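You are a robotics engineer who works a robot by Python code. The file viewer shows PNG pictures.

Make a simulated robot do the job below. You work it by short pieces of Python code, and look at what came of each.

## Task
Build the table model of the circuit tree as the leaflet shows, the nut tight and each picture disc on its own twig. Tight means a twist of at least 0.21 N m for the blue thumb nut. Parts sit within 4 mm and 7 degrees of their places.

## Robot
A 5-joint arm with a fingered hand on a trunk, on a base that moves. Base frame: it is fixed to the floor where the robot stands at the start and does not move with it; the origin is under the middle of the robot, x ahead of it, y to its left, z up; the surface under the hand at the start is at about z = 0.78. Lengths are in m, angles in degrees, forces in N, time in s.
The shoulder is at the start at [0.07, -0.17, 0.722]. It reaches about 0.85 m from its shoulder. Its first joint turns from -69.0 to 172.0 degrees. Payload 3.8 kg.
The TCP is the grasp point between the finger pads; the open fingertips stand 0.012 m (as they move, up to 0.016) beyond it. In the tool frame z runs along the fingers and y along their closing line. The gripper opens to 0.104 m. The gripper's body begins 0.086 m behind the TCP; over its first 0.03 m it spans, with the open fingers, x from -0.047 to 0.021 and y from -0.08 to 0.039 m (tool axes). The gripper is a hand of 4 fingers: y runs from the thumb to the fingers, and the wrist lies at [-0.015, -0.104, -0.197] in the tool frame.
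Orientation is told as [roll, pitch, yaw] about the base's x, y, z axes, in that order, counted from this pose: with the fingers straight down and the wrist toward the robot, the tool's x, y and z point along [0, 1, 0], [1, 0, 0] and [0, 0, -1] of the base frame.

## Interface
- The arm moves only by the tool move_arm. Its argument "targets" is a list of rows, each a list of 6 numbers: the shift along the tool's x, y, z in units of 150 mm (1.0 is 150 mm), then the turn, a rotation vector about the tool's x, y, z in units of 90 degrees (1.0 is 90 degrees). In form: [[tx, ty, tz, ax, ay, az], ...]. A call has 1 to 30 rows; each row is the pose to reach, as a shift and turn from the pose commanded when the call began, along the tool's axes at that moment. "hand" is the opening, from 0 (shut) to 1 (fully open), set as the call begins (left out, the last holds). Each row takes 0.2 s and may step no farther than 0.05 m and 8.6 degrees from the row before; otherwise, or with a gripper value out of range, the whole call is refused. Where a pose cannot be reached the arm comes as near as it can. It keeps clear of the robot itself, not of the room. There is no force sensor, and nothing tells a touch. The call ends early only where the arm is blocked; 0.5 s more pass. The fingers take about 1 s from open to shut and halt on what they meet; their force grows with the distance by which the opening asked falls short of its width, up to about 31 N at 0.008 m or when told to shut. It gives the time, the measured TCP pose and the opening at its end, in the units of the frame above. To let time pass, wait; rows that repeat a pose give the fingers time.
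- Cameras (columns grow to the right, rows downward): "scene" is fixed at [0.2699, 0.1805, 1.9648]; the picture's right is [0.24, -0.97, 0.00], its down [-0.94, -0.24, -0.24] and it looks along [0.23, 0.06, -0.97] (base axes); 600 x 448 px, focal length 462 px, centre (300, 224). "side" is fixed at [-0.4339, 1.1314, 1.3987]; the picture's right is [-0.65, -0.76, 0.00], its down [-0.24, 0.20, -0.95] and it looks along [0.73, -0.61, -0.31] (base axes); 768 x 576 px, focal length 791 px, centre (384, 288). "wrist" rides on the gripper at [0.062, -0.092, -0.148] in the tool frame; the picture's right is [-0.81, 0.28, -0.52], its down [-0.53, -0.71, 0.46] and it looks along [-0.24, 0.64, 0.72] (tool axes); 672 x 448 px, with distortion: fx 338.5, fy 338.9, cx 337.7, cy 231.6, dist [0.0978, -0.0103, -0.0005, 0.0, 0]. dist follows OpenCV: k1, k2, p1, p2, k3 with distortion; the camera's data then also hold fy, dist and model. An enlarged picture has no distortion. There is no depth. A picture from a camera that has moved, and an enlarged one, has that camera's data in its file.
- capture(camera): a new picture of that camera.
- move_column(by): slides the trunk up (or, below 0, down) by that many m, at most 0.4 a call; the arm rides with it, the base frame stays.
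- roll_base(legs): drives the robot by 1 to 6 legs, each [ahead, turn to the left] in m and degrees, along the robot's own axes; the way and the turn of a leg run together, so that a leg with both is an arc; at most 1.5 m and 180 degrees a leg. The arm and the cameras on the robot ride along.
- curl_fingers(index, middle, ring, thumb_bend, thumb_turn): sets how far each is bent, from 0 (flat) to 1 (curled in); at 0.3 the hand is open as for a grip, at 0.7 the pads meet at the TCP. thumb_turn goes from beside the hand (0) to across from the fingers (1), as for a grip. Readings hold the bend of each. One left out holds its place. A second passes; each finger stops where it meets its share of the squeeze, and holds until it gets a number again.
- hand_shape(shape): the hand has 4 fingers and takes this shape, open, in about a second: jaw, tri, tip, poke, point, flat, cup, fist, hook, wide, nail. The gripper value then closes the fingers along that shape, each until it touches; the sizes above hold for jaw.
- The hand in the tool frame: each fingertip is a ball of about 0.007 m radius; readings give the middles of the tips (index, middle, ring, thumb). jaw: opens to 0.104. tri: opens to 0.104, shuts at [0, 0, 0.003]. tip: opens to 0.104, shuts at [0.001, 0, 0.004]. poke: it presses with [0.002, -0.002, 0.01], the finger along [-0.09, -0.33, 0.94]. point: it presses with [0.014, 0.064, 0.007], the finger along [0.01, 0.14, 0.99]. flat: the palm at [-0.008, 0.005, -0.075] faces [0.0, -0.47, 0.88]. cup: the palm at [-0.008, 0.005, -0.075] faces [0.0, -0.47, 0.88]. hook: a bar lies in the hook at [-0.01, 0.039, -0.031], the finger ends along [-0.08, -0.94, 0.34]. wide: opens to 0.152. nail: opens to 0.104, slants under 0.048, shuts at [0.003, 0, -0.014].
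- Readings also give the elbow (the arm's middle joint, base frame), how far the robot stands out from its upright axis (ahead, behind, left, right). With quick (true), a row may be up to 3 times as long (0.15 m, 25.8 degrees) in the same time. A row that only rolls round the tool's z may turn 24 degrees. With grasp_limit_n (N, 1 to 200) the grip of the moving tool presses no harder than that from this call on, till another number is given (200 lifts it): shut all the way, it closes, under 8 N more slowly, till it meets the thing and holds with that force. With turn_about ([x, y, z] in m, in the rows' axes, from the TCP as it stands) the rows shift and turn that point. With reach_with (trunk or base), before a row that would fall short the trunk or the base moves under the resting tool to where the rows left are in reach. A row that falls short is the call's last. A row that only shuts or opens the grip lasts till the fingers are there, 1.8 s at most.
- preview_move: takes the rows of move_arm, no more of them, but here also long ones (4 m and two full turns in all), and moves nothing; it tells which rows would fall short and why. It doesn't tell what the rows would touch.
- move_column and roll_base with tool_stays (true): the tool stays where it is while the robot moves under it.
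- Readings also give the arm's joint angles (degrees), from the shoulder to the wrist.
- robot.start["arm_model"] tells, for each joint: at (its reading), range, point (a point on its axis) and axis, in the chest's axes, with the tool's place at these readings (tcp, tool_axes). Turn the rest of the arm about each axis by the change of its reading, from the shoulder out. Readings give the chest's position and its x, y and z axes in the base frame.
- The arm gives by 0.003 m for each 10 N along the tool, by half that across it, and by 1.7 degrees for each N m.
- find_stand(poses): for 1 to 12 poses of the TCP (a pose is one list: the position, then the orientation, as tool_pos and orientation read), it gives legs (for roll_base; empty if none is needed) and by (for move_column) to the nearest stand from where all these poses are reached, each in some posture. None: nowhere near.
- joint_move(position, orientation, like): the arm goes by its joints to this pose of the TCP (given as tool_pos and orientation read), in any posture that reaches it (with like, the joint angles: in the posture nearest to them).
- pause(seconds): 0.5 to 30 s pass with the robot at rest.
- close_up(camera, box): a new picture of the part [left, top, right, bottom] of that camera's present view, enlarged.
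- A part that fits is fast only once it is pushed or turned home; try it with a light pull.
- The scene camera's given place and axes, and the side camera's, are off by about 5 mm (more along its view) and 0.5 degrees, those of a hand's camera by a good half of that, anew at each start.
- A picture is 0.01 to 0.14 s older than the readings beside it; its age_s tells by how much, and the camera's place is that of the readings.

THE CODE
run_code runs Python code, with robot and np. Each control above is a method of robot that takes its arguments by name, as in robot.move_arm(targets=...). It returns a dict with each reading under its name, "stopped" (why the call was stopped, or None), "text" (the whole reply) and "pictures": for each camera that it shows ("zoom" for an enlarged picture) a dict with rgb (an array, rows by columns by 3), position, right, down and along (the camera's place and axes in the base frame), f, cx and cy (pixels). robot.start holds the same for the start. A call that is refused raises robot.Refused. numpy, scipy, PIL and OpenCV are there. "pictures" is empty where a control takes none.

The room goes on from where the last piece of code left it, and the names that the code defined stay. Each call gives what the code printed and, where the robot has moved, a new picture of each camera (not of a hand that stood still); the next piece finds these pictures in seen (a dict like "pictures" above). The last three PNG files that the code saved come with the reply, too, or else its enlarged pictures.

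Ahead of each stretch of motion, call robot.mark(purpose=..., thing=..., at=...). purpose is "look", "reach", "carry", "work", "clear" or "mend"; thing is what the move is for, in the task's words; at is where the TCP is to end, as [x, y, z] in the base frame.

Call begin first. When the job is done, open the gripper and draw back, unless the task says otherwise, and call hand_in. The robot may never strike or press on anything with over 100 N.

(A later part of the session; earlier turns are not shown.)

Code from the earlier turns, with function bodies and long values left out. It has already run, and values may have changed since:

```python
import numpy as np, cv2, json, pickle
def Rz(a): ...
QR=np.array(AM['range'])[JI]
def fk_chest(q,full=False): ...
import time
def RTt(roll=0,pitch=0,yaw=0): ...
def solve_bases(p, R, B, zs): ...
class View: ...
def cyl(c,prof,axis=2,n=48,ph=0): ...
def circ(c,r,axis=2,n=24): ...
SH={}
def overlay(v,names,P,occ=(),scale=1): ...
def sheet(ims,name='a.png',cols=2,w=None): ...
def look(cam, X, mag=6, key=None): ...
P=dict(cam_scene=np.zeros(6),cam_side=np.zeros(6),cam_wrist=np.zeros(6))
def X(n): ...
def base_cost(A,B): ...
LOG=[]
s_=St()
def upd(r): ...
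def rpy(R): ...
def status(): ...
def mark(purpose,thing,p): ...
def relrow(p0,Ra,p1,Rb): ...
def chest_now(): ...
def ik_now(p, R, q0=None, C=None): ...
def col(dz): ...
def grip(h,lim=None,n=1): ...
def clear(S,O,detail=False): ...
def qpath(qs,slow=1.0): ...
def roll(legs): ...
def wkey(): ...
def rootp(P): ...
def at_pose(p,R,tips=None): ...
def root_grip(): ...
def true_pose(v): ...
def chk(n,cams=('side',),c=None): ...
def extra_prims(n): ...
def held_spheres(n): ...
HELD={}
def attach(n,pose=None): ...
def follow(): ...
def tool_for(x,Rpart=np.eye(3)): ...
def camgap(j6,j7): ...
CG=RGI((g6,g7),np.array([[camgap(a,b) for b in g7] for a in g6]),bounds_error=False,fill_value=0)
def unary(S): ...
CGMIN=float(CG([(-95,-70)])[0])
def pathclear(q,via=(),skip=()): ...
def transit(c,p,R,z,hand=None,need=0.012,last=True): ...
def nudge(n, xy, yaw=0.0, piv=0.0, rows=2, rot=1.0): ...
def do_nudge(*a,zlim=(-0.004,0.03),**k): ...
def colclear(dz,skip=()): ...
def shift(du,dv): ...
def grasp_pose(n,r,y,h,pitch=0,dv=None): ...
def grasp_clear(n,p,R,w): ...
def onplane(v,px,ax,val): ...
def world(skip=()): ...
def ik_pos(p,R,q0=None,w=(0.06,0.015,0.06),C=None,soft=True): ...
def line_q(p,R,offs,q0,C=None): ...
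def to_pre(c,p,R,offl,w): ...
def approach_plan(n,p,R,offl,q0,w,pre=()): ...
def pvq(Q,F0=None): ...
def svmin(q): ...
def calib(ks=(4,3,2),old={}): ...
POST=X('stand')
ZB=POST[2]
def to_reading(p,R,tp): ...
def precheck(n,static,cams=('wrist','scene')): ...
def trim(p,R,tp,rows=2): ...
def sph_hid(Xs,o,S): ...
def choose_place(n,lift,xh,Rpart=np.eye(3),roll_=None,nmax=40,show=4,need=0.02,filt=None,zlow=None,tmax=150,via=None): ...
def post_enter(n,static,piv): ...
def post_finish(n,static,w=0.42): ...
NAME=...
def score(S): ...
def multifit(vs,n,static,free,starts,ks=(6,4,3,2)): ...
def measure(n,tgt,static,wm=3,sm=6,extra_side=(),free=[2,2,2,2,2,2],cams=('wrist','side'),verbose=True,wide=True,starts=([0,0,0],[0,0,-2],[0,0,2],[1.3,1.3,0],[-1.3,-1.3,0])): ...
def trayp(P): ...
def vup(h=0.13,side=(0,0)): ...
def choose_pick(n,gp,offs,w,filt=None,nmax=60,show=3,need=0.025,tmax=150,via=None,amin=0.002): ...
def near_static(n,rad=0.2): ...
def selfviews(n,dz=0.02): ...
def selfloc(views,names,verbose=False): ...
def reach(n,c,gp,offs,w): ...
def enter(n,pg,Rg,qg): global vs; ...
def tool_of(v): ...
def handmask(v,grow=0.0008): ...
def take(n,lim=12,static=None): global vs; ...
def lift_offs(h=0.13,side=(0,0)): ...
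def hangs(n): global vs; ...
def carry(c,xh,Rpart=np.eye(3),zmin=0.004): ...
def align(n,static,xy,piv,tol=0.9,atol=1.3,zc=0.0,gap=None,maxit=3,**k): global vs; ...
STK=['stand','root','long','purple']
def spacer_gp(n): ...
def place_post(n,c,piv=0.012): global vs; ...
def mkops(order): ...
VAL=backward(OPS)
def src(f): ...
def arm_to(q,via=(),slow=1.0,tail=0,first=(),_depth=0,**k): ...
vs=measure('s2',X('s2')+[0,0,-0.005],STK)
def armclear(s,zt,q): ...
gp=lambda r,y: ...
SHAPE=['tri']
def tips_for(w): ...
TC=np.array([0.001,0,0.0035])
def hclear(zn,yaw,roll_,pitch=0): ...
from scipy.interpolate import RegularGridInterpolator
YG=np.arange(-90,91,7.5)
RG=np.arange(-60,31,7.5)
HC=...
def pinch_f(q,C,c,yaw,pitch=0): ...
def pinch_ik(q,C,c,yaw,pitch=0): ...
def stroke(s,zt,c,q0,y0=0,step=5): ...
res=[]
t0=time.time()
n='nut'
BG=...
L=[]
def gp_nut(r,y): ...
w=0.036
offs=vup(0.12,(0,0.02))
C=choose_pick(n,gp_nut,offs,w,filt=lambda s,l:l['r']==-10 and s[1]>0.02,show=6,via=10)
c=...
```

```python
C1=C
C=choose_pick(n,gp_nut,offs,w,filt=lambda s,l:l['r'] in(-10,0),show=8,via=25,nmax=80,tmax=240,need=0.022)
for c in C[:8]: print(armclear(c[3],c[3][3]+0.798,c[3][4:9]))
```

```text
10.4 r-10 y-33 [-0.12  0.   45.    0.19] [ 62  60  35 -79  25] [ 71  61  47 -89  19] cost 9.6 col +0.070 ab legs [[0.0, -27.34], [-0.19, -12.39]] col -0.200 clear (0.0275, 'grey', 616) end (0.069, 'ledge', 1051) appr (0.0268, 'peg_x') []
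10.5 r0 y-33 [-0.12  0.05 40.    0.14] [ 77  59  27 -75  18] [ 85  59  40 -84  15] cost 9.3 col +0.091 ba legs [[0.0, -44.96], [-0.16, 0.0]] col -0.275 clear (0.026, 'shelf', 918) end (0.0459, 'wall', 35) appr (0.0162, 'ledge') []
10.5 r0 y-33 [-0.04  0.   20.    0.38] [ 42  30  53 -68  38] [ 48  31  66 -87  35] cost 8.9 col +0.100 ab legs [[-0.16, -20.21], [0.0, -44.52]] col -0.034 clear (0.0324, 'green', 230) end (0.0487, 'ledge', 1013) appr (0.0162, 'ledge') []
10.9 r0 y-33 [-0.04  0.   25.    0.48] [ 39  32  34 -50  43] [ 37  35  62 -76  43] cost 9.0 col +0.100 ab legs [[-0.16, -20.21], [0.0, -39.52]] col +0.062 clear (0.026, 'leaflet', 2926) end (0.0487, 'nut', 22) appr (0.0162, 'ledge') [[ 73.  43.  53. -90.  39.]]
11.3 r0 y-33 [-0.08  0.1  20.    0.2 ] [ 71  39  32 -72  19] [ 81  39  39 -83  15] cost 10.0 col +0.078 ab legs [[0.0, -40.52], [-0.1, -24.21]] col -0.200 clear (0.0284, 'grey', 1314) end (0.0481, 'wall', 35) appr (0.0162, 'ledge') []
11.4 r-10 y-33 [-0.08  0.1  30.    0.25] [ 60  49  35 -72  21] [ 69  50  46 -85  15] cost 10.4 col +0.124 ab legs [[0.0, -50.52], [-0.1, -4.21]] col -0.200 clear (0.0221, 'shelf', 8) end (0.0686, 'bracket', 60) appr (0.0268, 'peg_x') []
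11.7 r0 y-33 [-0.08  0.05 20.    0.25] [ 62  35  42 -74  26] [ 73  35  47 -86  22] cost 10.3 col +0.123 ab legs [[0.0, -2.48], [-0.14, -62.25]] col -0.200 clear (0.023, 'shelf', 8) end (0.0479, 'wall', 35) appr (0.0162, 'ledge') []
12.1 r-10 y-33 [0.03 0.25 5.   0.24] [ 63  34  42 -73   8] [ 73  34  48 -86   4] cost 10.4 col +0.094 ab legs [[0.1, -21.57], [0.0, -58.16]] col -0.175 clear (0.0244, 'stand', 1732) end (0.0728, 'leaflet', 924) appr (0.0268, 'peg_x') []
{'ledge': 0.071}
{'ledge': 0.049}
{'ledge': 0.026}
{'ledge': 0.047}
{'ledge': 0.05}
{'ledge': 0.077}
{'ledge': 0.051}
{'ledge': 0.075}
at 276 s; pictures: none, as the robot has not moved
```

```python
c=C[0]; pg,Rg=gp_nut(c[1],c[2]); ol=offs(c[1],c[2]); NAME['nut']='blue thumb nut'; mark('reach',NAME['nut'],pg)
col(c[4]['z1']-s_.zt)
r=upd(robot.hand_shape(shape='tip')); print(r['bend'],np.round(s_.tips*1e3,1))
pre=to_pre(c,pg,Rg,ol,w); status(); print(LOG[-1]['bend'],np.round(s_.tips*1e3,1))
qg,via=approach_plan(n,pg,Rg,ol,c[3][4:9],w,pre); print(np.round(via))
```

```text
[0.31, 0.91, 0.95, 0.33, 0.97] [[  1.   57.7   1.6]
 [ -9.5  -4.4 -44.6]
 [-24.7  -6.6 -56.2]
 [  0.2 -58.6   2.8]]
t 285.3 tcp [ 719.1 -257.   917.8] rpy [ -4.   -4.8 -30.5] base [-0.121  0.003 43.816] zt 0.9856 q [ 71.1  61.2  47.6 -88.9  19.1] w 0.0335 | fk err [-1.   0.1 -0.9] [ 0.07  0.15 -0.12]
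[0.56, 0.93, 0.95, 0.57, 1.0] [[  0.2  24.8   4.3]
 [ -9.4  -3.8 -47. ]
 [-25.5  -6.8 -55.1]
 [ -0.1 -25.6   3.8]]
rot err [-0.09  1.58 -0.05] q [ 63.5  58.7  34.3 -78.2  24.5] clear {'nut': 0.0024, 'tray': 0.0004, 'table': 0.0031}
[[ 68.  60.  41. -84.  22.]
 [ 65.  59.  36. -80.  23.]]
at 285 s; pictures: scene, wrist, side
```

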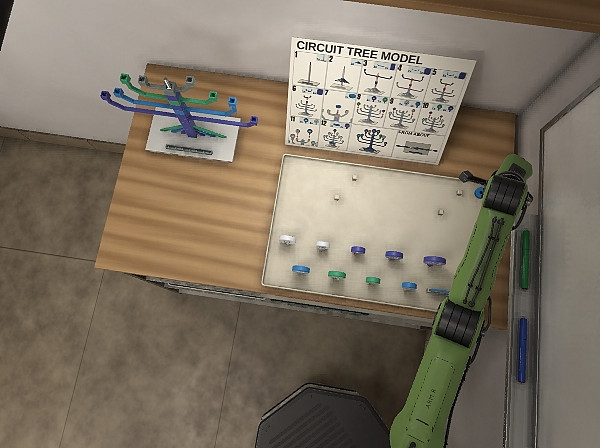

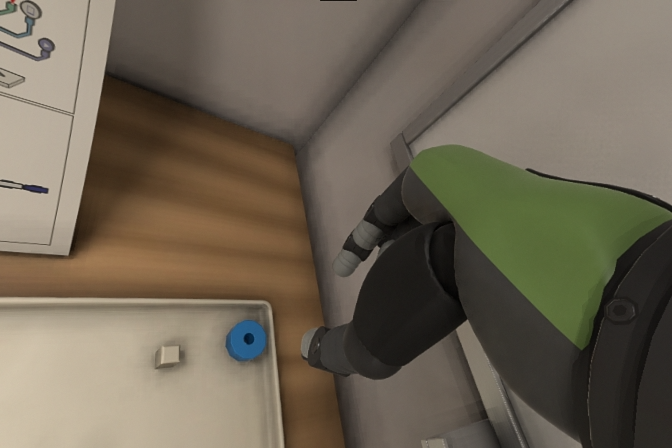

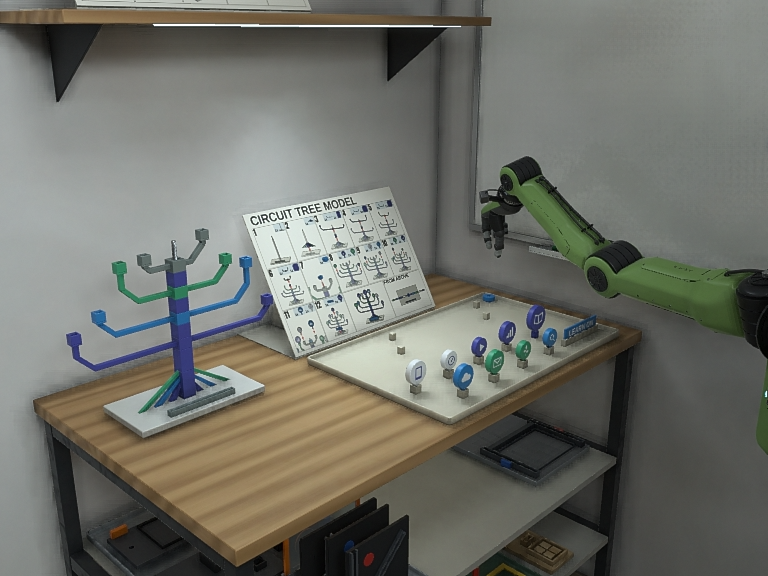

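```python
def tips_for(w):
    if SHAPE[0]=='tip': return np.array([[0.0004,w/2+0.008,0.0042],[-0.0094,-0.004,-0.046],[-0.0255,-0.0068,-0.055],[-0.0001,-w/2-0.0088,0.0036]])
    return np.array([[0.009,w/2+0.0078,0.0037],[-0.009,w/2+0.008,0.004],[-0.0256,-0.0082,-0.0564],[-0.0003,-w/2-0.009,0.0027]])
TC=np.array([0,0,0.004])
def gp_nut(r,y):
    R=RTt(r,0,y); return X('nut')+[0,0,0.0070]+Rz(y)@[-0.0007,0.0003,0]-R@TC,R
pg,Rg=gp_nut(-10,-33)
q,e=ik_pos(pg+[0,0,0.014],Rg,qg,soft=False); print(q,e)
Q=line_q(pg+[0,0,0.014],chest_now()[1]@fk_chest(q)[1],[np.array([0,0.003,0.02]),np.array([0,0.01,0.06])],q)[::-1]
arm_to(q,via=Q,slow=0.6); status()
def nutviews():
    time.sleep(0.8); k=wkey()
    return [handmask(look('wrist',X('nut')+[0,0,0.01],3,k)),handmask(View('wrist',robot.close_up(camera='wrist',box=[60,140,480,420])['pictures']['zoom'],k))]
def nutloc():
    global vs
    vs=nutviews(); tp=selfloc(vs,['nut','tray','peg_x']); T=s_.tips[[0,3]]@tp[1].T+tp[0]; d=(T-X('nut'))*1e3
    print('rpy',np.round(rpy(tp[1]),1),'tips',np.round(d,1).tolist(),'rho',np.round(np.hypot(d[:,0],d[:,1]),1),'d_back %.1f d_right %.1f'%(28.5-d[0,0],20.7+d[0,1]),'lateral',np.round((d@Rz(-33))[:,1],1)); return tp,d
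tp,d=nutloc()
sheet([overlay(v,['nut','tray','peg_x'],P) for v in vs]+[overlay(look('side',X('nut')+[0,0,0.02],6),['nut'],P)],w=600,cols=3)
```

```text
[ 65.6582  58.9535  34.3711 -78.7725  23.8011] [-0.1835  3.0678 -0.0971]
t 287.0 tcp [ 729.8 -261.7  812.7] rpy [ -7.   -0.6 -32.6] base [-0.123  0.003 43.816] zt 0.9856 q [ 65.5  58.9  34.3 -78.4  23.7] w 0.0335 | fk err [ 0.5 -0.4 -0. ] [-0.02 -0.08 -0.08]
  selfloc j [-0.42  0.87 -0.59  0.03  0.02 -0.  ] score 205
rpy [ -7.2  -0.5 -32.6] tips [[19.8, -11.6, 20.1], [-22.8, 15.4, 20.2]] rho [23.  27.5] d_back 8.7 d_right 9.1 lateral [1.  0.5]
at 287 s; pictures: scene, wrist, side, a.png
```

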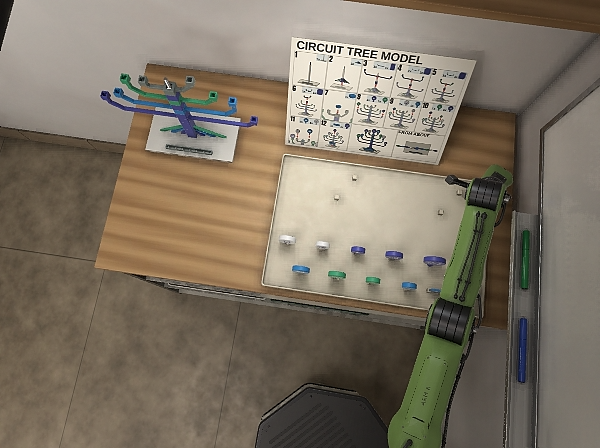

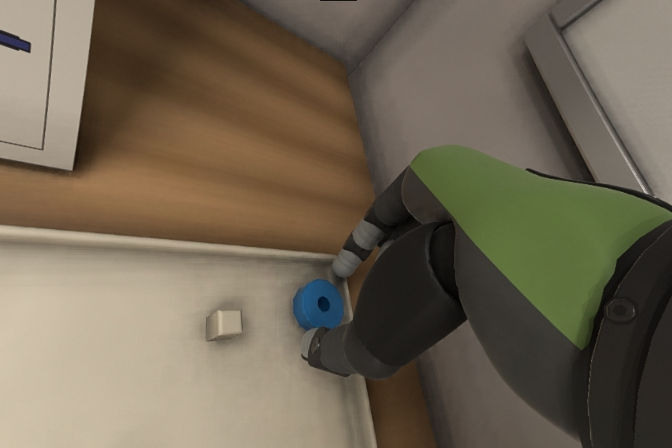

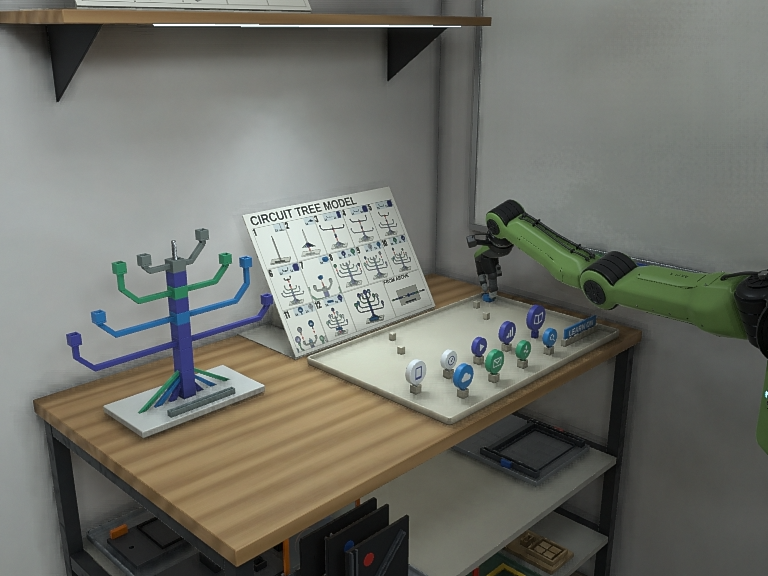

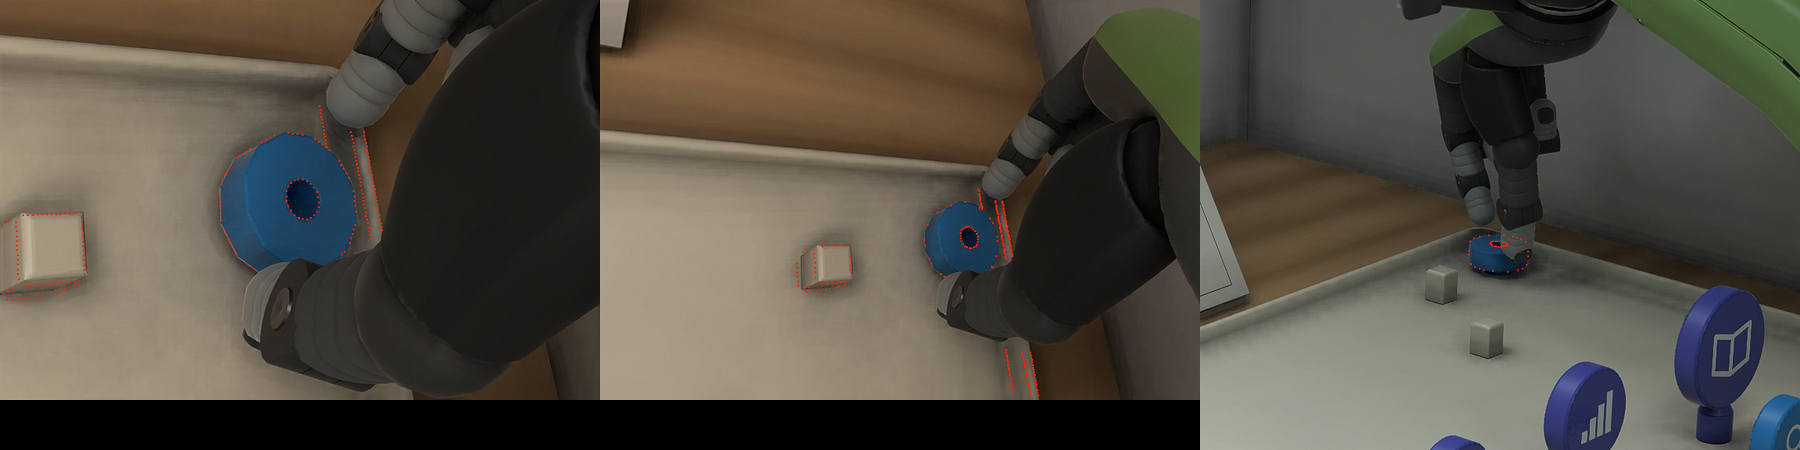

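```python
col(-0.0142); tp,d=nutloc()
assert abs(d[0,2]-6)<1.6
x0=P['nut'].copy(); grip(0,10); time.sleep(0.5); vs=nutviews()
multifit(vs,'nut',['tray','peg_x'],[1.5,1.5,0.3,0.01,1,1],([0,0,0],[1,-0.6,0],[-1,0.6,0])); attach('nut',true_pose(vs[0]))
print('w',s_.w,'moved',np.round(P['nut']-x0,1),'in hand',np.round(HELD['t']*1e3,1),np.round(s_.tips*1e3,1))
sheet([overlay(v,['nut','tray'],P) for v in vs[:1]]+[overlay(look('side',X('nut')+[0,0,0.02],6),['nut'],P)],w=600,cols=2)
```

```text
selfloc j [-0.34  1.35 -0.74  0.04  0.01 -0.01] score 160
rpy [ -7.1  -0.4 -32.6] tips [[20.0, -11.4, 6.3], [-22.7, 15.6, 6.4]] rho [23.  27.5] d_back 8.5 d_right 9.3 lateral [1.3 0.7]
w 0.0244 moved [-0.  -2.7  0.1 -0.  -0.1  0.2] in hand [-1.4  1.8 11.3] [[  0.1  19.3   4.2]
 [ -7.8  -4.4 -51.2]
 [-25.8  -6.3 -58.9]
 [  0.2 -20.2   3.7]]
at 289 s; pictures: scene, wrist, side, a.png
```

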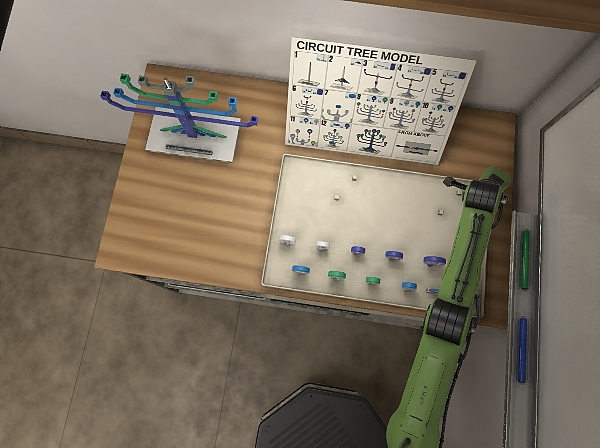

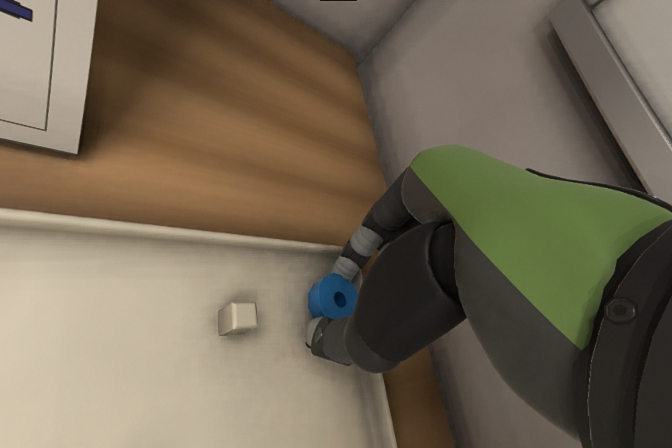

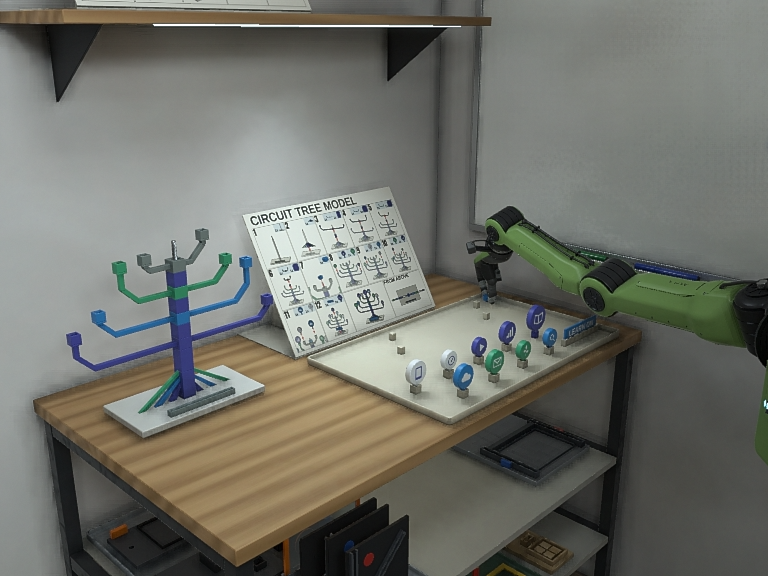

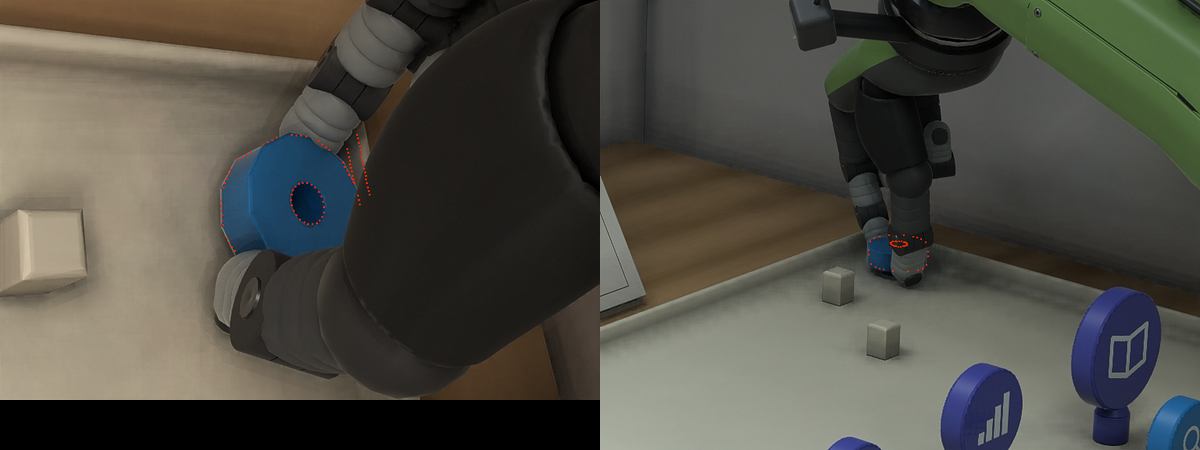

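```python
Rpart=Rz(P['nut'][3]+30+32.6); xh=POST+[0,0,0.287]
ph,Rh=tool_for(xh,Rpart); print(rpy(Rh))
BG=np.array([[u,v,h] for u in (-0.1,-0.08,-0.06,-0.04,-0.02,0) for v in np.arange(0.2,0.51,0.05) for h in np.arange(90,126,5)])
S=solve_bases(ph,Rh,BG,[ph[2]]); S=S[(S[:,9]>8)&(S[:,10]>0.02)&(S[:,6]>20)]; S=S[CG(S[:,7:9])>CGMIN]
c=POST+[0,0,0.268]; keep=[]
for s in S:
    R=RTt(-7,0,30); o=stroke(s,s[3]+(c-R@TC)[2],c,s[4:9].copy(),y0=30)
    # best stroke with the trunk set for roll -7 at yaw 0
    q,zq,e=ik_now(c-RTt(-6,0,0)@TC,RTt(-6,0,0),s[4:9],C=(np.array([s[0],s[1],0]),Rz(s[2]))); o2=stroke(s,c[2]+0.004-zq,c,q) if e<0.2 else {}
    if o and o2: keep.append((max(o2)-min(o2),s)); print(np.round(s[:4],2),np.round(s[4:9]).astype(int),'first',min(o),max(o),np.round(o[min(o)][5]),'| later d %.2f'%-zq,min(o2),max(o2),np.round(q))
```

```text
.02   0.3  120.     0.06] [102 114  40 -88 -30] first 5 60 12.0 | later d 0.02 -25 55 [ 79. 114.  28. -86.   6.]
[ -0.02   0.3  125.     0.1 ] [104 120  36 -82 -32] first 5 60 11.0 | later d 0.04 0 55 [ 79. 120.  20. -79.   6.]
[-0.02  0.35 90.   -0.05] [  98   80   51 -105  -25] first 25 50 -17.0 | later d -0.02 -20 10 [  79.   83.   53. -106.    9.]
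[-0.02  0.35 95.   -0.04] [  99   86   51 -104  -27] first 15 50 -13.0 | later d -0.03 -25 5 [  80.   89.   51. -104.    7.]
[ -0.02   0.35 100.    -0.02] [ 100   92   50 -102  -28] first 10 50 2.0 | later d -0.03 -30 50 [  81.   95.   48. -102.    6.]
[ -0.02   0.35 105.    -0.01] [ 101   99   49 -100  -30] first 5 50 14.0 | later d -0.02 -35 50 [  81.  101.   45. -100.    4.]
[ -0.02   0.35 110.     0.02] [103 105  47 -97 -32] first 5 50 12.0 | later d -0.02 -5 50 [ 82. 107.  41. -97.   3.]
[ -0.02   0.35 115.     0.04] [104 111  45 -94 -34] first 5 55 11.0 | later d -0.01 -5 50 [ 82. 113.  36. -93.   2.]
[ -0.02   0.35 120.     0.08] [106 118  43 -89 -36] first 5 55 10.0 | later d 0.01 -10 55 [ 82. 119.  31. -88.   1.]
[ -0.02   0.35 125.     0.13] [109 124  39 -82 -38] first 5 55 10.0 | later d 0.03 -10 50 [ 82. 124.  24. -81.   1.]
[-0.02  0.4  90.   -0.05] [ 101   84   52 -107  -30] first 15 45 -13.0 | later d -0.04 -15 5 [  82.   87.   54. -107.    4.]
[-0.02  0.4  95.   -0.03] [ 102   90   52 -106  -32] first 10 45 1.0 | later d -0.04 -25 45 [  83.   93.   52. -105.    2.]
[ -0.02   0.4  100.    -0.02] [ 103   96   51 -104  -33] first 5 45 12.0 | later d -0.04 0 45 [  83.   99.   49. -103.    1.]
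[ -0.02   0.4  105.     0.01] [ 105  103   50 -101  -35] first 5 45 11.0 | later d -0.03 -5 45 [  84.  105.   46. -100.   -1.]
[ -0.02   0.4  110.     0.03] [106 109  49 -98 -37] first 5 45 10.0 | later d -0.02 -10 45 [ 85. 111.  42. -97.  -2.]
[ -0.02   0.4  115.     0.07] [108 115  47 -94 -39] first 5 50 10.0 | later d -0.00 -10 50 [ 85. 117.  38. -93.  -3.]
[ -0.02   0.4  120.     0.11] [111 122  44 -88 -42] first 5 55 10.0 | later d 0.01 -10 50 [ 85. 123.  33. -88.  -3.]
[ -0.02   0.4  125.     0.19] [116 129  38 -78 -45] first 0 55 14.0 | later d 0.04 -10 50 [ 86. 128.  26. -82.  -4.]
[-0.02  0.45 95.   -0.02] [ 105   94   53 -106  -37] first 5 40 10.0 | later d -0.04 -30 40 [  86.   97.   52. -105.   -3.]
[ -0.02   0.45 100.    -0.  ] [ 106  101   52 -104  -39] first 5 40 10.0 | later d -0.03 -10 40 [  86.  103.   49. -103.   -4.]
[ -0.02   0.45 105.     0.03] [ 108  107   51 -101  -41] first 5 40 10.0 | later d -0.03 -10 40 [  87.  109.   46. -100.   -5.]
[ -0.02   0.45 110.     0.06] [110 113  50 -97 -43] first 5 40 9.0 | later d -0.01 -10 40 [ 88. 115.  43. -96.  -7.]
[ -0.02   0.45 115.     0.1 ] [113 120  47 -92 -45] first 0 50 14.0 | later d 0.01 -10 45 [ 88. 121.  39. -92.  -8.]
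[ -0.02   0.45 120.     0.18] [118 127  43 -83 -49] first 0 55 13.0 | later d 0.03 -15 50 [ 89. 127.  34. -87.  -8.]
[-0.02  0.5  95.   -0.  ] [ 108   99   53 -106  -42] first 5 35 9.0 | later d -0.04 -10 35 [  89.  101.   51. -104.   -8.]
[ -0.02   0.5  100.     0.02] [ 110  105   52 -103  -44] first 5 35 9.0 | later d -0.03 -10 35 [  90.  107.   49. -102.   -9.]
[ -0.02   0.5  105.     0.06] [ 112  111   51 -100  -47] first 0 35 14.0 | later d -0.01 -10 35 [ 90. 113.  46. -98. -10.]
[ -0.02   0.5  110.     0.1 ] [115 118  49 -94 -49] first 0 40 13.0 | later d 0.00 -15 40 [ 91. 119.  42. -94. -11.]
[ -0.02   0.5  115.     0.18] [120 125  45 -86 -53] first 0 55 13.0 | later d 0.03 -15 50 [ 92. 125.  38. -90. -12.]
[ 0.    0.2  90.   -0.02] [ 89  68  48 -99 -10] first -5 40 11.0 | later d 0.05 -20 35 [  68.   70.   51. -101.   26.]
[  0.     0.2  105.    -0.01] [ 92  87  44 -96 -15] first 30 60 -14.0 | later d 0.02 -20 15 [ 72.  89.  42. -98.  20.]
[  0.    0.2 110.   -0. ] [ 93  93  43 -94 -16] first 20 60 -14.0 | later d 0.01 -25 10 [ 73.  95.  38. -95.  18.]
[  0.     0.2  115.     0.01] [ 94  99  40 -92 -18] first 15 60 -5.0 | later d 0.02 -25 5 [ 74. 100.  33. -91.  17.]
[  0.     0.2  120.     0.03] [ 95 105  38 -88 -19] first 10 60 7.0 | later d 0.03 -25 5 [ 74. 106.  27. -87.  16.]
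[  0.     0.2  125.     0.06] [ 96 111  34 -84 -21] first 10 60 6.0 | later d 0.05 -5 0 [ 74. 111.  19. -80.  16.]
[ 0.    0.25 90.   -0.04] [  92   72   51 -104  -15] first -5 30 10.0 | later d 0.01 -15 25 [  72.   74.   55. -106.   20.]
[  0.     0.25 100.    -0.03] [  94   84   50 -102  -18] first 25 60 -21.0 | later d -0.01 -20 15 [  75.   87.   49. -104.   16.]
[  0.     0.25 105.    -0.02] [  95   91   49 -101  -20] first 20 60 -12.0 | later d -0.01 -25 10 [  75.   93.   46. -102.   14.]
[  0.     0.25 110.    -0.01] [ 96  97  47 -99 -21] first 10 60 6.0 | later d -0.01 -25 5 [ 76.  99.  42. -99.  13.]
[  0.     0.25 115.     0.  ] [ 97 103  45 -96 -23] first 10 60 6.0 | later d -0.01 -30 60 [ 76. 105.  37. -96.  12.]
[  0.     0.25 120.     0.02] [ 98 109  43 -93 -24] first 5 60 15.0 | later d -0.00 -30 55 [ 77. 110.  32. -91.  11.]
[  0.     0.25 125.     0.05] [ 99 115  40 -88 -26] first 5 60 13.0 | later d 0.01 -20 55 [ 77. 116.  26. -86.  10.]
[ 0.    0.3  95.   -0.05] [  96   82   54 -107  -21] first 25 55 -21.0 | later d -0.03 -5 10 [  77.   85.   55. -108.   12.]
[  0.     0.3  100.    -0.04] [  97   88   53 -105  -23] first 15 50 -17.0 | later d -0.03 -15 5 [  78.   91.   52. -106.   11.]
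[  0.     0.3  105.    -0.03] [  98   94   52 -104  -24] first 10 50 4.0 | later d -0.03 -30 0 [  78.   97.   48. -104.    9.]
[  0.     0.3  110.    -0.02] [  99  101   51 -102  -26] first 10 50 5.0 | later d -0.03 -35 50 [  79.  103.   45. -101.    8.]
[  0.    0.3 115.    0. ] [100 107  49 -99 -28] first 5 50 13.0 | later d -0.03 -5 50 [ 79. 109.  41. -98.   7.]
[  0.     0.3  120.     0.03] [102 113  47 -95 -29] first 5 55 12.0 | later d -0.02 -5 55 [ 79. 115.  36. -94.   6.]
[  0.     0.3  125.     0.06] [103 119  44 -91 -31] first 5 55 11.0 | later d -0.00 -5 55 [ 79. 120.  30. -89.   5.]
[  0.     0.35 105.    -0.03] [ 101   98   54 -106  -29] first 5 45 14.0 | later d -0.05 -5 45 [  81.  101.   50. -106.    4.]
[  0.     0.35 110.    -0.01] [ 102  104   53 -103  -31] first 5 45 12.0 | later d -0.04 -5 45 [  82.  107.   47. -103.    3.]
[  0.     0.35 115.     0.01] [ 104  111   52 -100  -33] first 5 45 11.0 | later d -0.03 -10 45 [ 82. 113.  43. -99.   2.]
[  0.     0.35 120.     0.04] [106 117  50 -97 -35] first 5 50 10.0 | later d -0.02 -10 50 [ 82. 119.  38. -95.   1.]
[  0.     0.35 125.     0.08] [108 123  47 -92 -37] first 5 55 10.0 | later d -0.00 -10 50 [ 82. 124.  33. -90.   0.]
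[  0.     0.4  110.     0.01] [ 106  109   55 -104  -36] first 5 40 10.0 | later d -0.04 -10 40 [  85.  111.   48. -103.   -2.]
[  0.     0.4  115.     0.04] [ 108  115   54 -101  -38] first 5 40 10.0 | later d -0.03 -10 40 [  85.  117.   45. -100.   -3.]
[  0.     0.4  120.     0.07] [110 121  52 -96 -41] first 5 45 10.0 | later d -0.02 -10 45 [ 86. 123.  40. -95.  -4.]
[  0.     0.4  125.     0.13] [114 127  49 -90 -43] first 0 55 14.0 | later d 0.00 -10 50 [ 86. 128.  35. -91.  -4.]
[  0.     0.45 110.     0.03] [ 110  113   56 -104  -42] first 5 35 10.0 | later d -0.03 -10 35 [  88.  115.   49. -102.   -7.]
[  0.     0.45 115.     0.07] [112 119  54 -99 -44] first 0 40 14.0 | later d -0.02 -15 40 [ 88. 121.  45. -99.  -8.]
[  0.     0.45 120.     0.12] [116 126  52 -93 -47] first 0 45 13.0 | later d -0.00 -15 40 [ 89. 127.  41. -94.  -9.]
[  0.     0.45 125.     0.23] [124 133  46 -80 -53] first 0 55 13.0 | later d 0.02 -15 45 [ 90. 132.  36. -89.  -9.]
[  0.     0.5  105.     0.03] [ 112  111   57 -106  -46] first 0 35 14.0 | later d -0.03 -15 30 [  91.  114.   52. -104.  -11.]
[  0.     0.5  110.     0.07] [ 114  117   56 -102  -48] first 0 35 13.0 | later d -0.02 -15 35 [  91.  119.   49. -101.  -12.]
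[  0.     0.5  115.     0.13] [118 124  54 -96 -52] first 0 40 13.0 | later d -0.00 -15 35 [ 92. 125.  45. -97. -13.]
[  0.     0.5  120.     0.25] [127 132  47 -81 -58] first 0 55 12.0 | later d 0.02 -15 40 [ 93. 131.  41. -92. -14.]
at 289 s; pictures: none, as the robot has not moved
```

```python
Rpart=Rz(P['nut'][3]+5+32.6); ph,Rh=tool_for(xh,Rpart); print(rpy(Rh))
BG=np.array([[u,v,h] for u in (-0.02,-0.01,0) for v in (0.27,0.3) for h in (114,117)])
S=solve_bases(ph,Rh,BG,[ph[2]]); S=S[(S[:,9]>8)&(S[:,10]>0.02)&(S[:,6]>20)]; print(np.round(S,2))
VAL['nut']=[dict(r=0,y=0,A=S,B=S,va=np.zeros(len(S)),vb=np.zeros(len(S)))]
C=choose_place('nut',lift_offs(0.13,(0,0.02)),xh,Rpart,zlow=ZB+0.255,via=10,show=6)
```

```text
[-7.345  -0.5835  5.0525]
[[ -0.02   0.27 114.     0.    79.35 104.85  35.13 -90.9    4.86  24.1    0.07]
 [ -0.02   0.27 117.     0.01  79.54 108.3   32.11 -88.36   4.26  26.64   0.07]
 [ -0.02   0.3  114.    -0.01  81.14 107.36  37.25 -92.53   1.82  22.47   0.07]
 [ -0.02   0.3  117.     0.    81.34 110.81  34.41 -90.05   1.23  24.95   0.07]
 [ -0.01   0.27 114.    -0.01  79.42 104.94  38.74 -94.49   4.75  20.51   0.07]
 [ -0.01   0.27 117.    -0.01  79.62 108.41  35.96 -92.18   4.13  22.82   0.07]
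 [ -0.01   0.3  114.    -0.02  81.19 107.43  40.7  -95.96   1.73  19.04   0.07]
 [ -0.01   0.3  117.    -0.01  81.41 110.9   38.08 -93.69   1.12  21.31   0.07]
 [  0.     0.27 114.    -0.02  79.46 105.01  42.04 -97.78   4.67  17.22   0.07]
 [  0.     0.27 117.    -0.02  79.67 108.49  39.45 -95.65   4.03  19.35   0.07]
 [  0.     0.3  114.    -0.03  81.23 107.49  43.89 -99.14   1.67  15.86   0.07]
 [  0.     0.3  117.    -0.03  81.45 110.97  41.43 -97.03   1.04  17.97   0.07]]
lift [ 76.  60.  47. -87.  17.] {'tray': 0.0025, 'table': 0.0056}
10.8 [ -0.02   0.27 114.     0.  ] [ 79 105  35 -91   5] cost 8.5 col +0.200 ba legs [[0.3, 50.45], [0.0, 19.74]] col -0.059 clear (0.0203, 'shelf', 4837) end (0.0203, 'shelf', 10) []
10.9 [  0.     0.27 117.    -0.02] [ 80 108  39 -96   4] cost 8.4 col +0.175 ba legs [[0.3, 43.16], [0.0, 30.03]] col -0.057 clear (0.0212, 'shelf', 5216) end (0.0212, 'shelf', 10) []
11.0 [ -0.02   0.27 117.     0.01] [ 80 108  32 -88   4] cost 8.5 col +0.200 ba legs [[0.3, 50.45], [0.0, 22.74]] col -0.052 clear (0.0236, 'shelf', 5200) end (0.0236, 'shelf', 10) []
13.0 [ -0.01   0.27 114.    -0.01] [ 79 105  39 -94   5] cost 10.7 col +0.175 ba legs [[0.0, 23.38], [0.29, 0.0], [0.0, 46.81]] col -0.049 clear (0.0254, 'shelf', 6324) end (0.0254, 'shelf', 10) []
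13.2 [ -0.01   0.27 117.    -0.01] [ 80 108  36 -92   4] cost 10.7 col +0.175 ba legs [[0.0, 23.38], [0.29, 0.0], [0.0, 49.81]] col -0.044 clear (0.0286, 'shelf', 6502) end (0.0286, 'shelf', 10) []
13.4 [ -0.02   0.3  117.     0.  ] [ 81 111  34 -90   1] cost 10.8 col +0.175 ba legs [[0.0, 27.18], [0.31, 0.0], [0.0, 46.0]] col -0.036 clear (0.0305, 'grey', 2738) end (0.0304, 'stand', 1433) []
at 289 s; pictures: none, as the robot has not moved
```

```python
c=C[2]; _,r_,y_,s,t,Ql=c; n='nut'
mark('carry',NAME['nut'],tool_for(POST+[0,0,0.279],Rpart)[0])
print(colclear(t['z1']-s_.zt))
col(t['z1']-s_.zt); follow()
vs=measure(n,X(n)+[0,0,0.005],[],wm=3,sm=6,free=[2,2,2,0.01,3,3]); print(np.round(HELD['t']*1e3,1),s_.w)
assert abs(P[n][4:]).max()<6
arm_to(Ql[-1],slow=0.7); follow(); roll(t['legs']); follow()
ph,Rh=tool_for(xh,Rpart); q,zq,e=ik_now(ph,Rh,s[4:9]); print(q,zq-ph[2],e,pathclear(q)); status()
sheet([overlay(v,['nut'],P) for v in vs[:2]],w=500,cols=2)
```

```text
({'tray': (0.0033, 21), 'table': (0.0025, 58)}, 72)
nut [ 727.44 -264.53  986.87   12.05   -1.26    0.06] score 76 j [ 0.25 -0.01 -0.07  0.   -0.01  0.01]
[-1.4  2.2 11.5] 0.0241
[ 79.4018 107.9004  34.5772 -91.6045   3.4562] 0.07766611008798674 5.551115123125783e-13 (0.0164, 'shelf', 2602)
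t 297.4 tcp [ 480.  1015.1 1129.8] rpy [ 0.2 -6.4 44. ] base [ -0.014   0.279 116.11 ] zt 1.1713 q [ 76.6  60.   46.2 -87.2  17.2] w 0.0247 | fk err [ 0.7 -0.3 -0.9] [-0.03  0.08 -0.12]
at 297 s; pictures: scene, wrist, side, a.png
```

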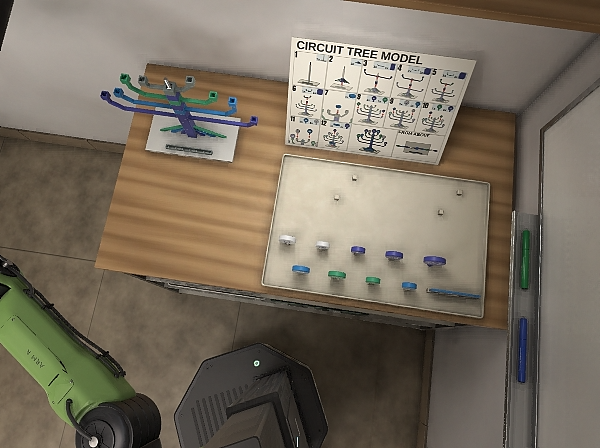

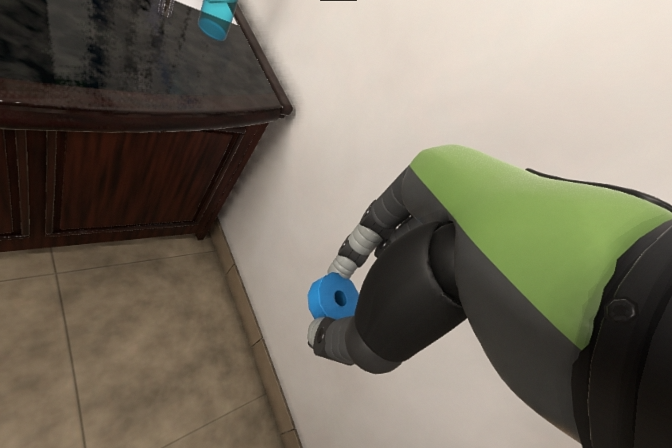

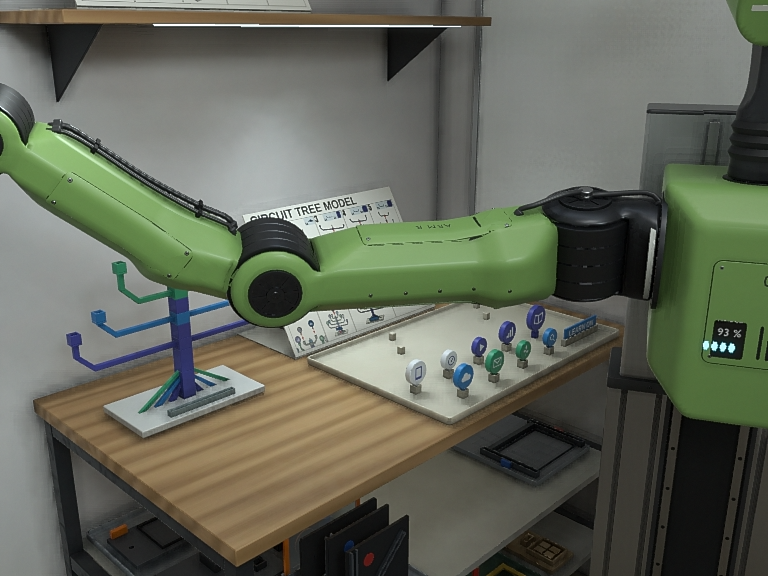

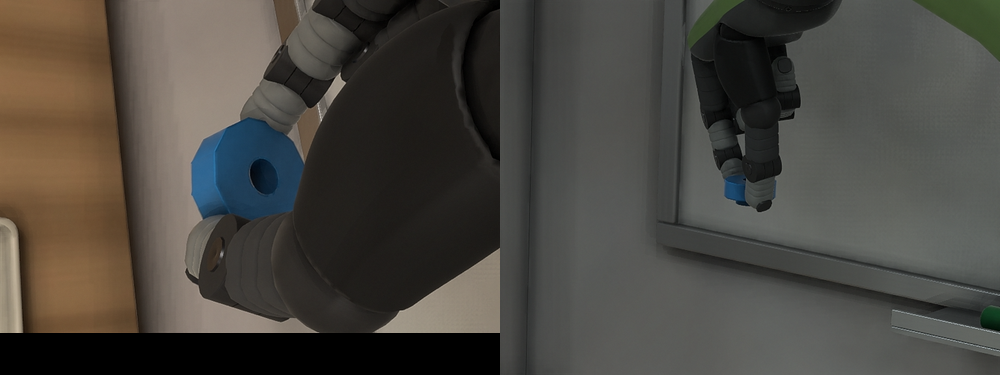

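```python
z0=s_.zt
for dz in (-0.045,-0.06,-0.07):
    s_.zt=z0+dz; print(dz,pathclear(q))
s_.zt=z0
col(-0.06); follow()
ph,Rh=tool_for(xh,Rpart); q,zq,e=ik_now(ph,Rh,s[4:9]); cl=pathclear(q); print(cl,zq-ph[2]); assert cl[0]>0.012
arm_to(q,slow=0.8); follow(); status()
SH['nut']=lambda P:[cyl([0,0,0],[(P['d_nut'][0],0),(P['d_nut'][0],P['d_nut'][1])],2,24),circ([0,0,P['d_nut'][1]+.01],P['d_nut'][2])]
vs=measure(n,X(n)+[0,0,-0.008],STK,wm=3,sm=6,free=[2,2,2,0.01,3,3]); print(np.round(HELD['t']*1e3,1),s_.w)
sheet([overlay(v,['nut','stand'],P) for v in vs[:3]],w=600,cols=3)
```

```text
-0.045 (0.0441, 'stand', 2570)
-0.06 (0.0291, 'stand', 2570)
-0.07 (0.0191, 'stand', 2570)
(0.0291, 'stand', 2570) 0.016541072828283543
ended short: ['row 13 (row 13: the arm is stretched; short by 0.038 m and 2.0 degrees)'] [ 78.3  94.1  38.3 -90.8   7.6] [ 79.2 108.   34.2 -91.4   3.4]
Traceback (most recent call last):
  File "code139", line 7, in <module>
    arm_to(q,slow=0.8); follow(); status()
    ~~~~~~^^^^^^^^^^^^
  File "code101", line 23, in arm_to
    return arm_to(q,via=Q[kk+2:-1:2],slow=slow*0.6,_depth=_depth+1,**k)
  File "code101", line 8, in arm_to
    else: raise RuntimeError(bad)
          ^^^^^^^^^^^^^^^^^^^^^^^
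RuntimeError: row 9, 14, 15, 16, 17 (row 9: the arm is stretched; short by 0.011 m and 1.0 degrees; no clear posture reaches the last pose from here; with reach_with the robot looks for a place from which the rows are in reach)
at 302 s; pictures: scene, wrist, side
```

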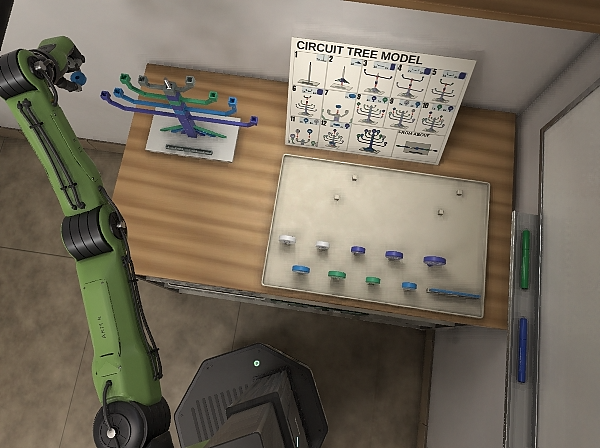

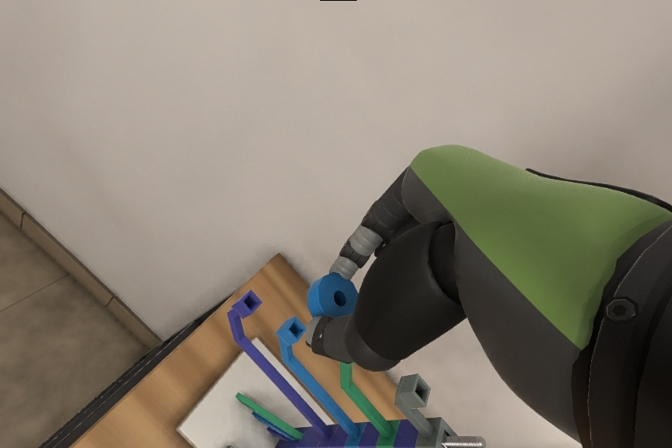

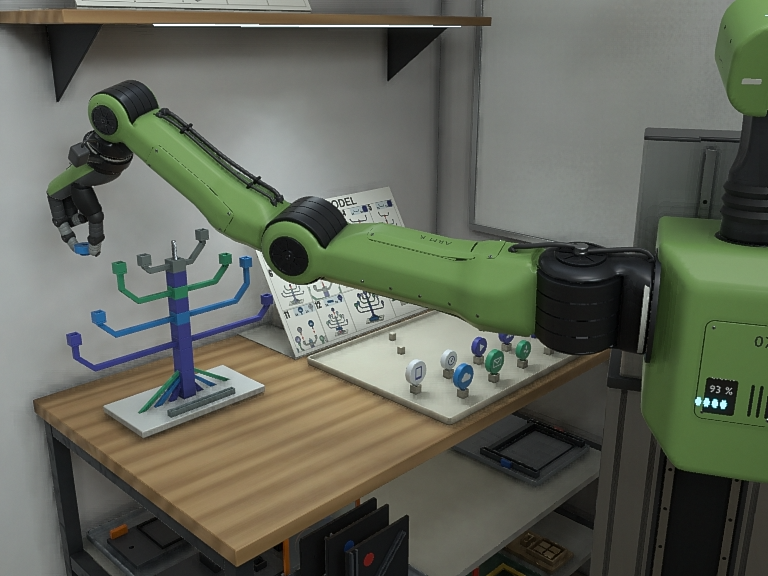

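```python
follow(); status(); print(LOG[-1]['text'][:900])
def pv(qs,slow=0.5):
    Q,F=qpath([s_.q,*qs],slow); rows=[relrow(*F[0],*x) for x in F[1:31]]; r=robot.preview_move(targets=rows); return len(rows),r.get('would fall short')
qt=q.copy()
for j2 in (96,98,100,102,104,106,108,112):
    x=s_.q+(qt-s_.q)*(j2-s_.q[1])/(qt[1]-s_.q[1]); print(j2,np.round(x,1),pv([x]))
print(robot.preview_move(targets=[[0,0,0,0,0,0]])['text'])
```

```text
t 301.7 tcp [ 738.5  691.6 1101.9] rpy [-6.9 -2.3 16.2] base [ -0.014   0.28  116.11 ] zt 1.1090 q [ 78.3  94.1  38.3 -90.8   7.6] w 0.0228 | fk err [-1.  -0.1 -0.7] [-0.  0. -0.]
time_s: 301.7
tool_pos: [0.6675, 0.7604, 1.1019]
orientation: [-6.9, -2.3, 21.8]
width: 0.0228
shape: tip
bend: [0.6, 1.0, 1.0, 0.62, 1.0]
fingertips: [[0.0, 0.0195, 0.0043], [-0.0075, -0.003, -0.0576], [-0.0246, -0.0038, -0.066], [0.0013, -0.0188, 0.0034]]
joint angles: [78.3, 94.1, 0.0, 38.3, 0.0, -90.8, 7.6]
elbow: [0.3628, 0.5896, 1.1423]
out of reach, approached as far as the arm can: row 13 (row 13: the arm is stretched; short by 0.038 m and 2.0 degrees)
joints allow a turn about the tool's z of: [10.0, 0.0]
trunk travel left (down, up): [-0.564, 0.376]
robot x, y, heading: [-0.0429, 0.281, 121.6]
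stands out: [0.272, 0.272, 0.309, 0.904]
chest position: [-0.0408, 0.2774, 1.109]
chest axes: [[-0.5256, 0.8507, -0.0005], [-0.8507, -0.5256, 0.0005], [0.0002, 0.0007, 1.0]]
96 [ 78.4  96.   37.7 -90.9   7. ] (1, None)
98 [ 78.6  98.   37.2 -91.    6.4] (4, None)
100 [ 78.7 100.   36.6 -91.1   5.8] (5, None)
102 [ 78.8 102.   36.  -91.1   5.2] (6, None)
104 [ 78.9 104.   35.4 -91.2   4.6] (7, None)
106 [ 79.1 106.   34.8 -91.3   4. ] (8, None)
108 [ 79.2 108.   34.2 -91.4   3.4] (9, 'row 8, 9 (row 8: the arm is stretched; short by 0.011 m and 1.0 degrees; no clear posture reaches the last pose from here; with reach_with the robot looks for a place from which the rows are in reach)')
112 [ 79.4 112.   33.1 -91.6   2.2] (11, 'row 8, 9 (row 8: the arm is stretched; short by 0.012 m and 1.0 degrees; no clear posture reaches the last pose from here; with reach_with the robot looks for a place from which the rows are in reach)')
every row is in reach
fingertips at the last pose, as now bent (base frame): [[0.69, 0.767, 1.1], [0.667, 0.757, 1.161], [0.672, 0.742, 1.171], [0.654, 0.754, 1.099]]
at 302 s; pictures: scene, wrist, side
```

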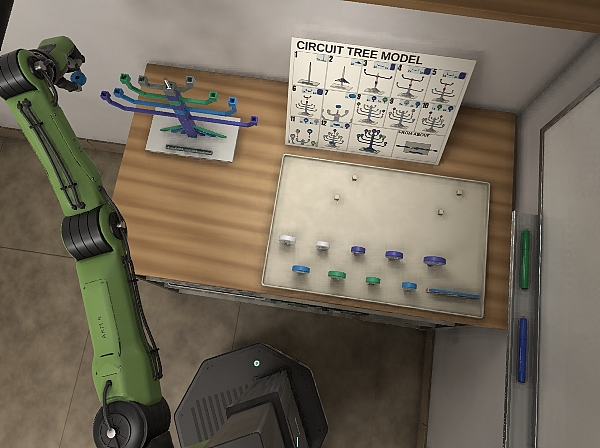

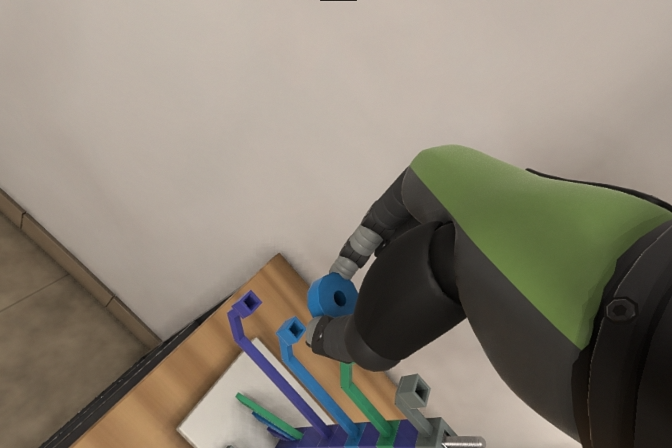

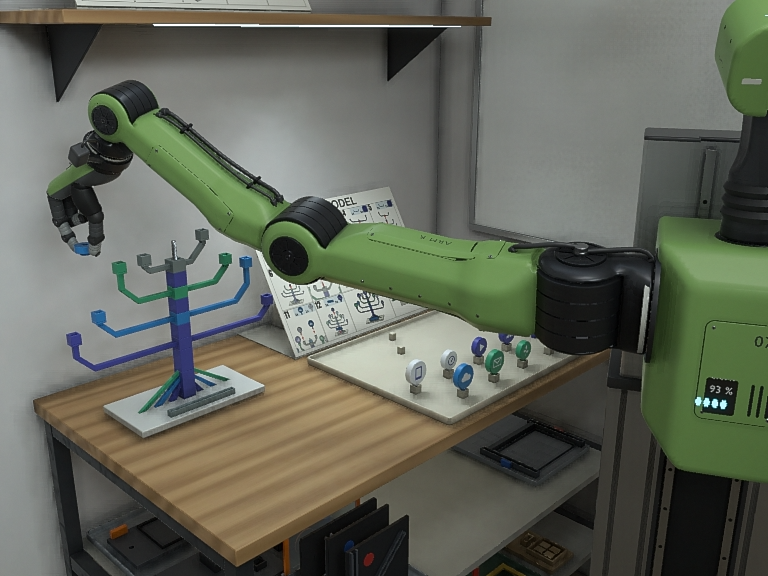

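```python
F0=fk_chest(s_.q)
def pv1(x):
    r=robot.preview_move(targets=[relrow(*F0,*fk_chest(x))]); return r.get('would fall short')
t0=time.time()
for j2 in np.arange(96,117,2):
    line=''
    for j1 in np.arange(66,112,4):
        x=np.array([j1,j2,34.2,-91.4,3.4-(j1-79)*1.8]); b=pv1(x); line+=' .' if not b else ' X'
    print(j2,line)
print(time.time()-t0)
for j2 in np.arange(104,111,0.5):
    x=s_.q+(qt-s_.q)*(j2-s_.q[1])/(qt[1]-s_.q[1]); print(j2,(pv1(x) or '')[:70],'|',(pv([x],0.2)[1] or '')[:70])
```

```text
96  . . . . . . . . . X X X
98  . . . . . . . . . X X X
100  . . . . . . . X X X X X
102  . . . . X X X X X X X X
104  X X X X X X X X X X X X
106  . X X X X . X X X X X X
108  . . . . . X X X X X X X
110  . . . . X X X X X X X X
112  . . . X X X X X X X X X
114  X X X X X X X X X X X X
116  X X X X X X X X X X X X
30.76906943321228
104.0 row 1 (row 1: the arm is stretched; short by 0.01 m and 1.0 degrees; n | row 9, 14 (row 9: the arm is stretched; short by 0.01 m and 1.0 degree
104.5 row 1 (row 1: the arm is stretched; short by 0.011 m and 1.0 degrees;  | row 9, 14, 15 (row 9: the arm is stretched; short by 0.009 m and 1.0 d
105.0 row 1 (row 1: the arm is stretched; short by 0.011 m and 1.0 degrees;  | row 9, 14, 15, 16 (row 9: the arm is stretched; short by 0.009 m and 1
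105.5 row 1 (row 1: the arm is stretched; short by 0.012 m and 1.0 degrees;  | row 9, 14, 15, 16 (row 9: the arm is stretched; short by 0.009 m and 1
106.0 row 1 (row 1: the arm is stretched; short by 0.012 m and 1.0 degrees;  | row 9, 14, 15, 16, 17 (row 9: the arm is stretched; short by 0.009 m a
106.5  | row 9, 14, 15, 16, 17, 18 (row 9: the arm is stretched; short by 0.009
107.0  | row 9, 14, 15, 16, 17, 18 (row 9: the arm is stretched; short by 0.01 
107.5  | row 9, 14, 15, 16, 17, 18, 19 (row 9: the arm is stretched; short by 0
108.0  | row 9, 14, 15, 16, 17, 18, 19, 20 (row 9: the arm is stretched; short 
108.5  | row 9, 14, 15, 16, 17, 18, 19, 20 (row 9: the arm is stretched; short 
109.0  | row 9, 14, 15, 16, 17, 18, 19, 20, 21 (row 9: the arm is stretched; sh
109.5  | row 9, 14, 15, 16, 17, 18, 19, 20, 21, 22 (row 9: the arm is stretched
110.0  | row 9, 14, 15, 16, 17, 18, 19, 20, 21, 22 (row 9: the arm is stretched
110.5  | row 9, 14, 15, 16, 17, 18, 19, 20, 21, 22, 23 (row 9: the arm is stret
at 302 s; pictures: scene, wrist, side
```

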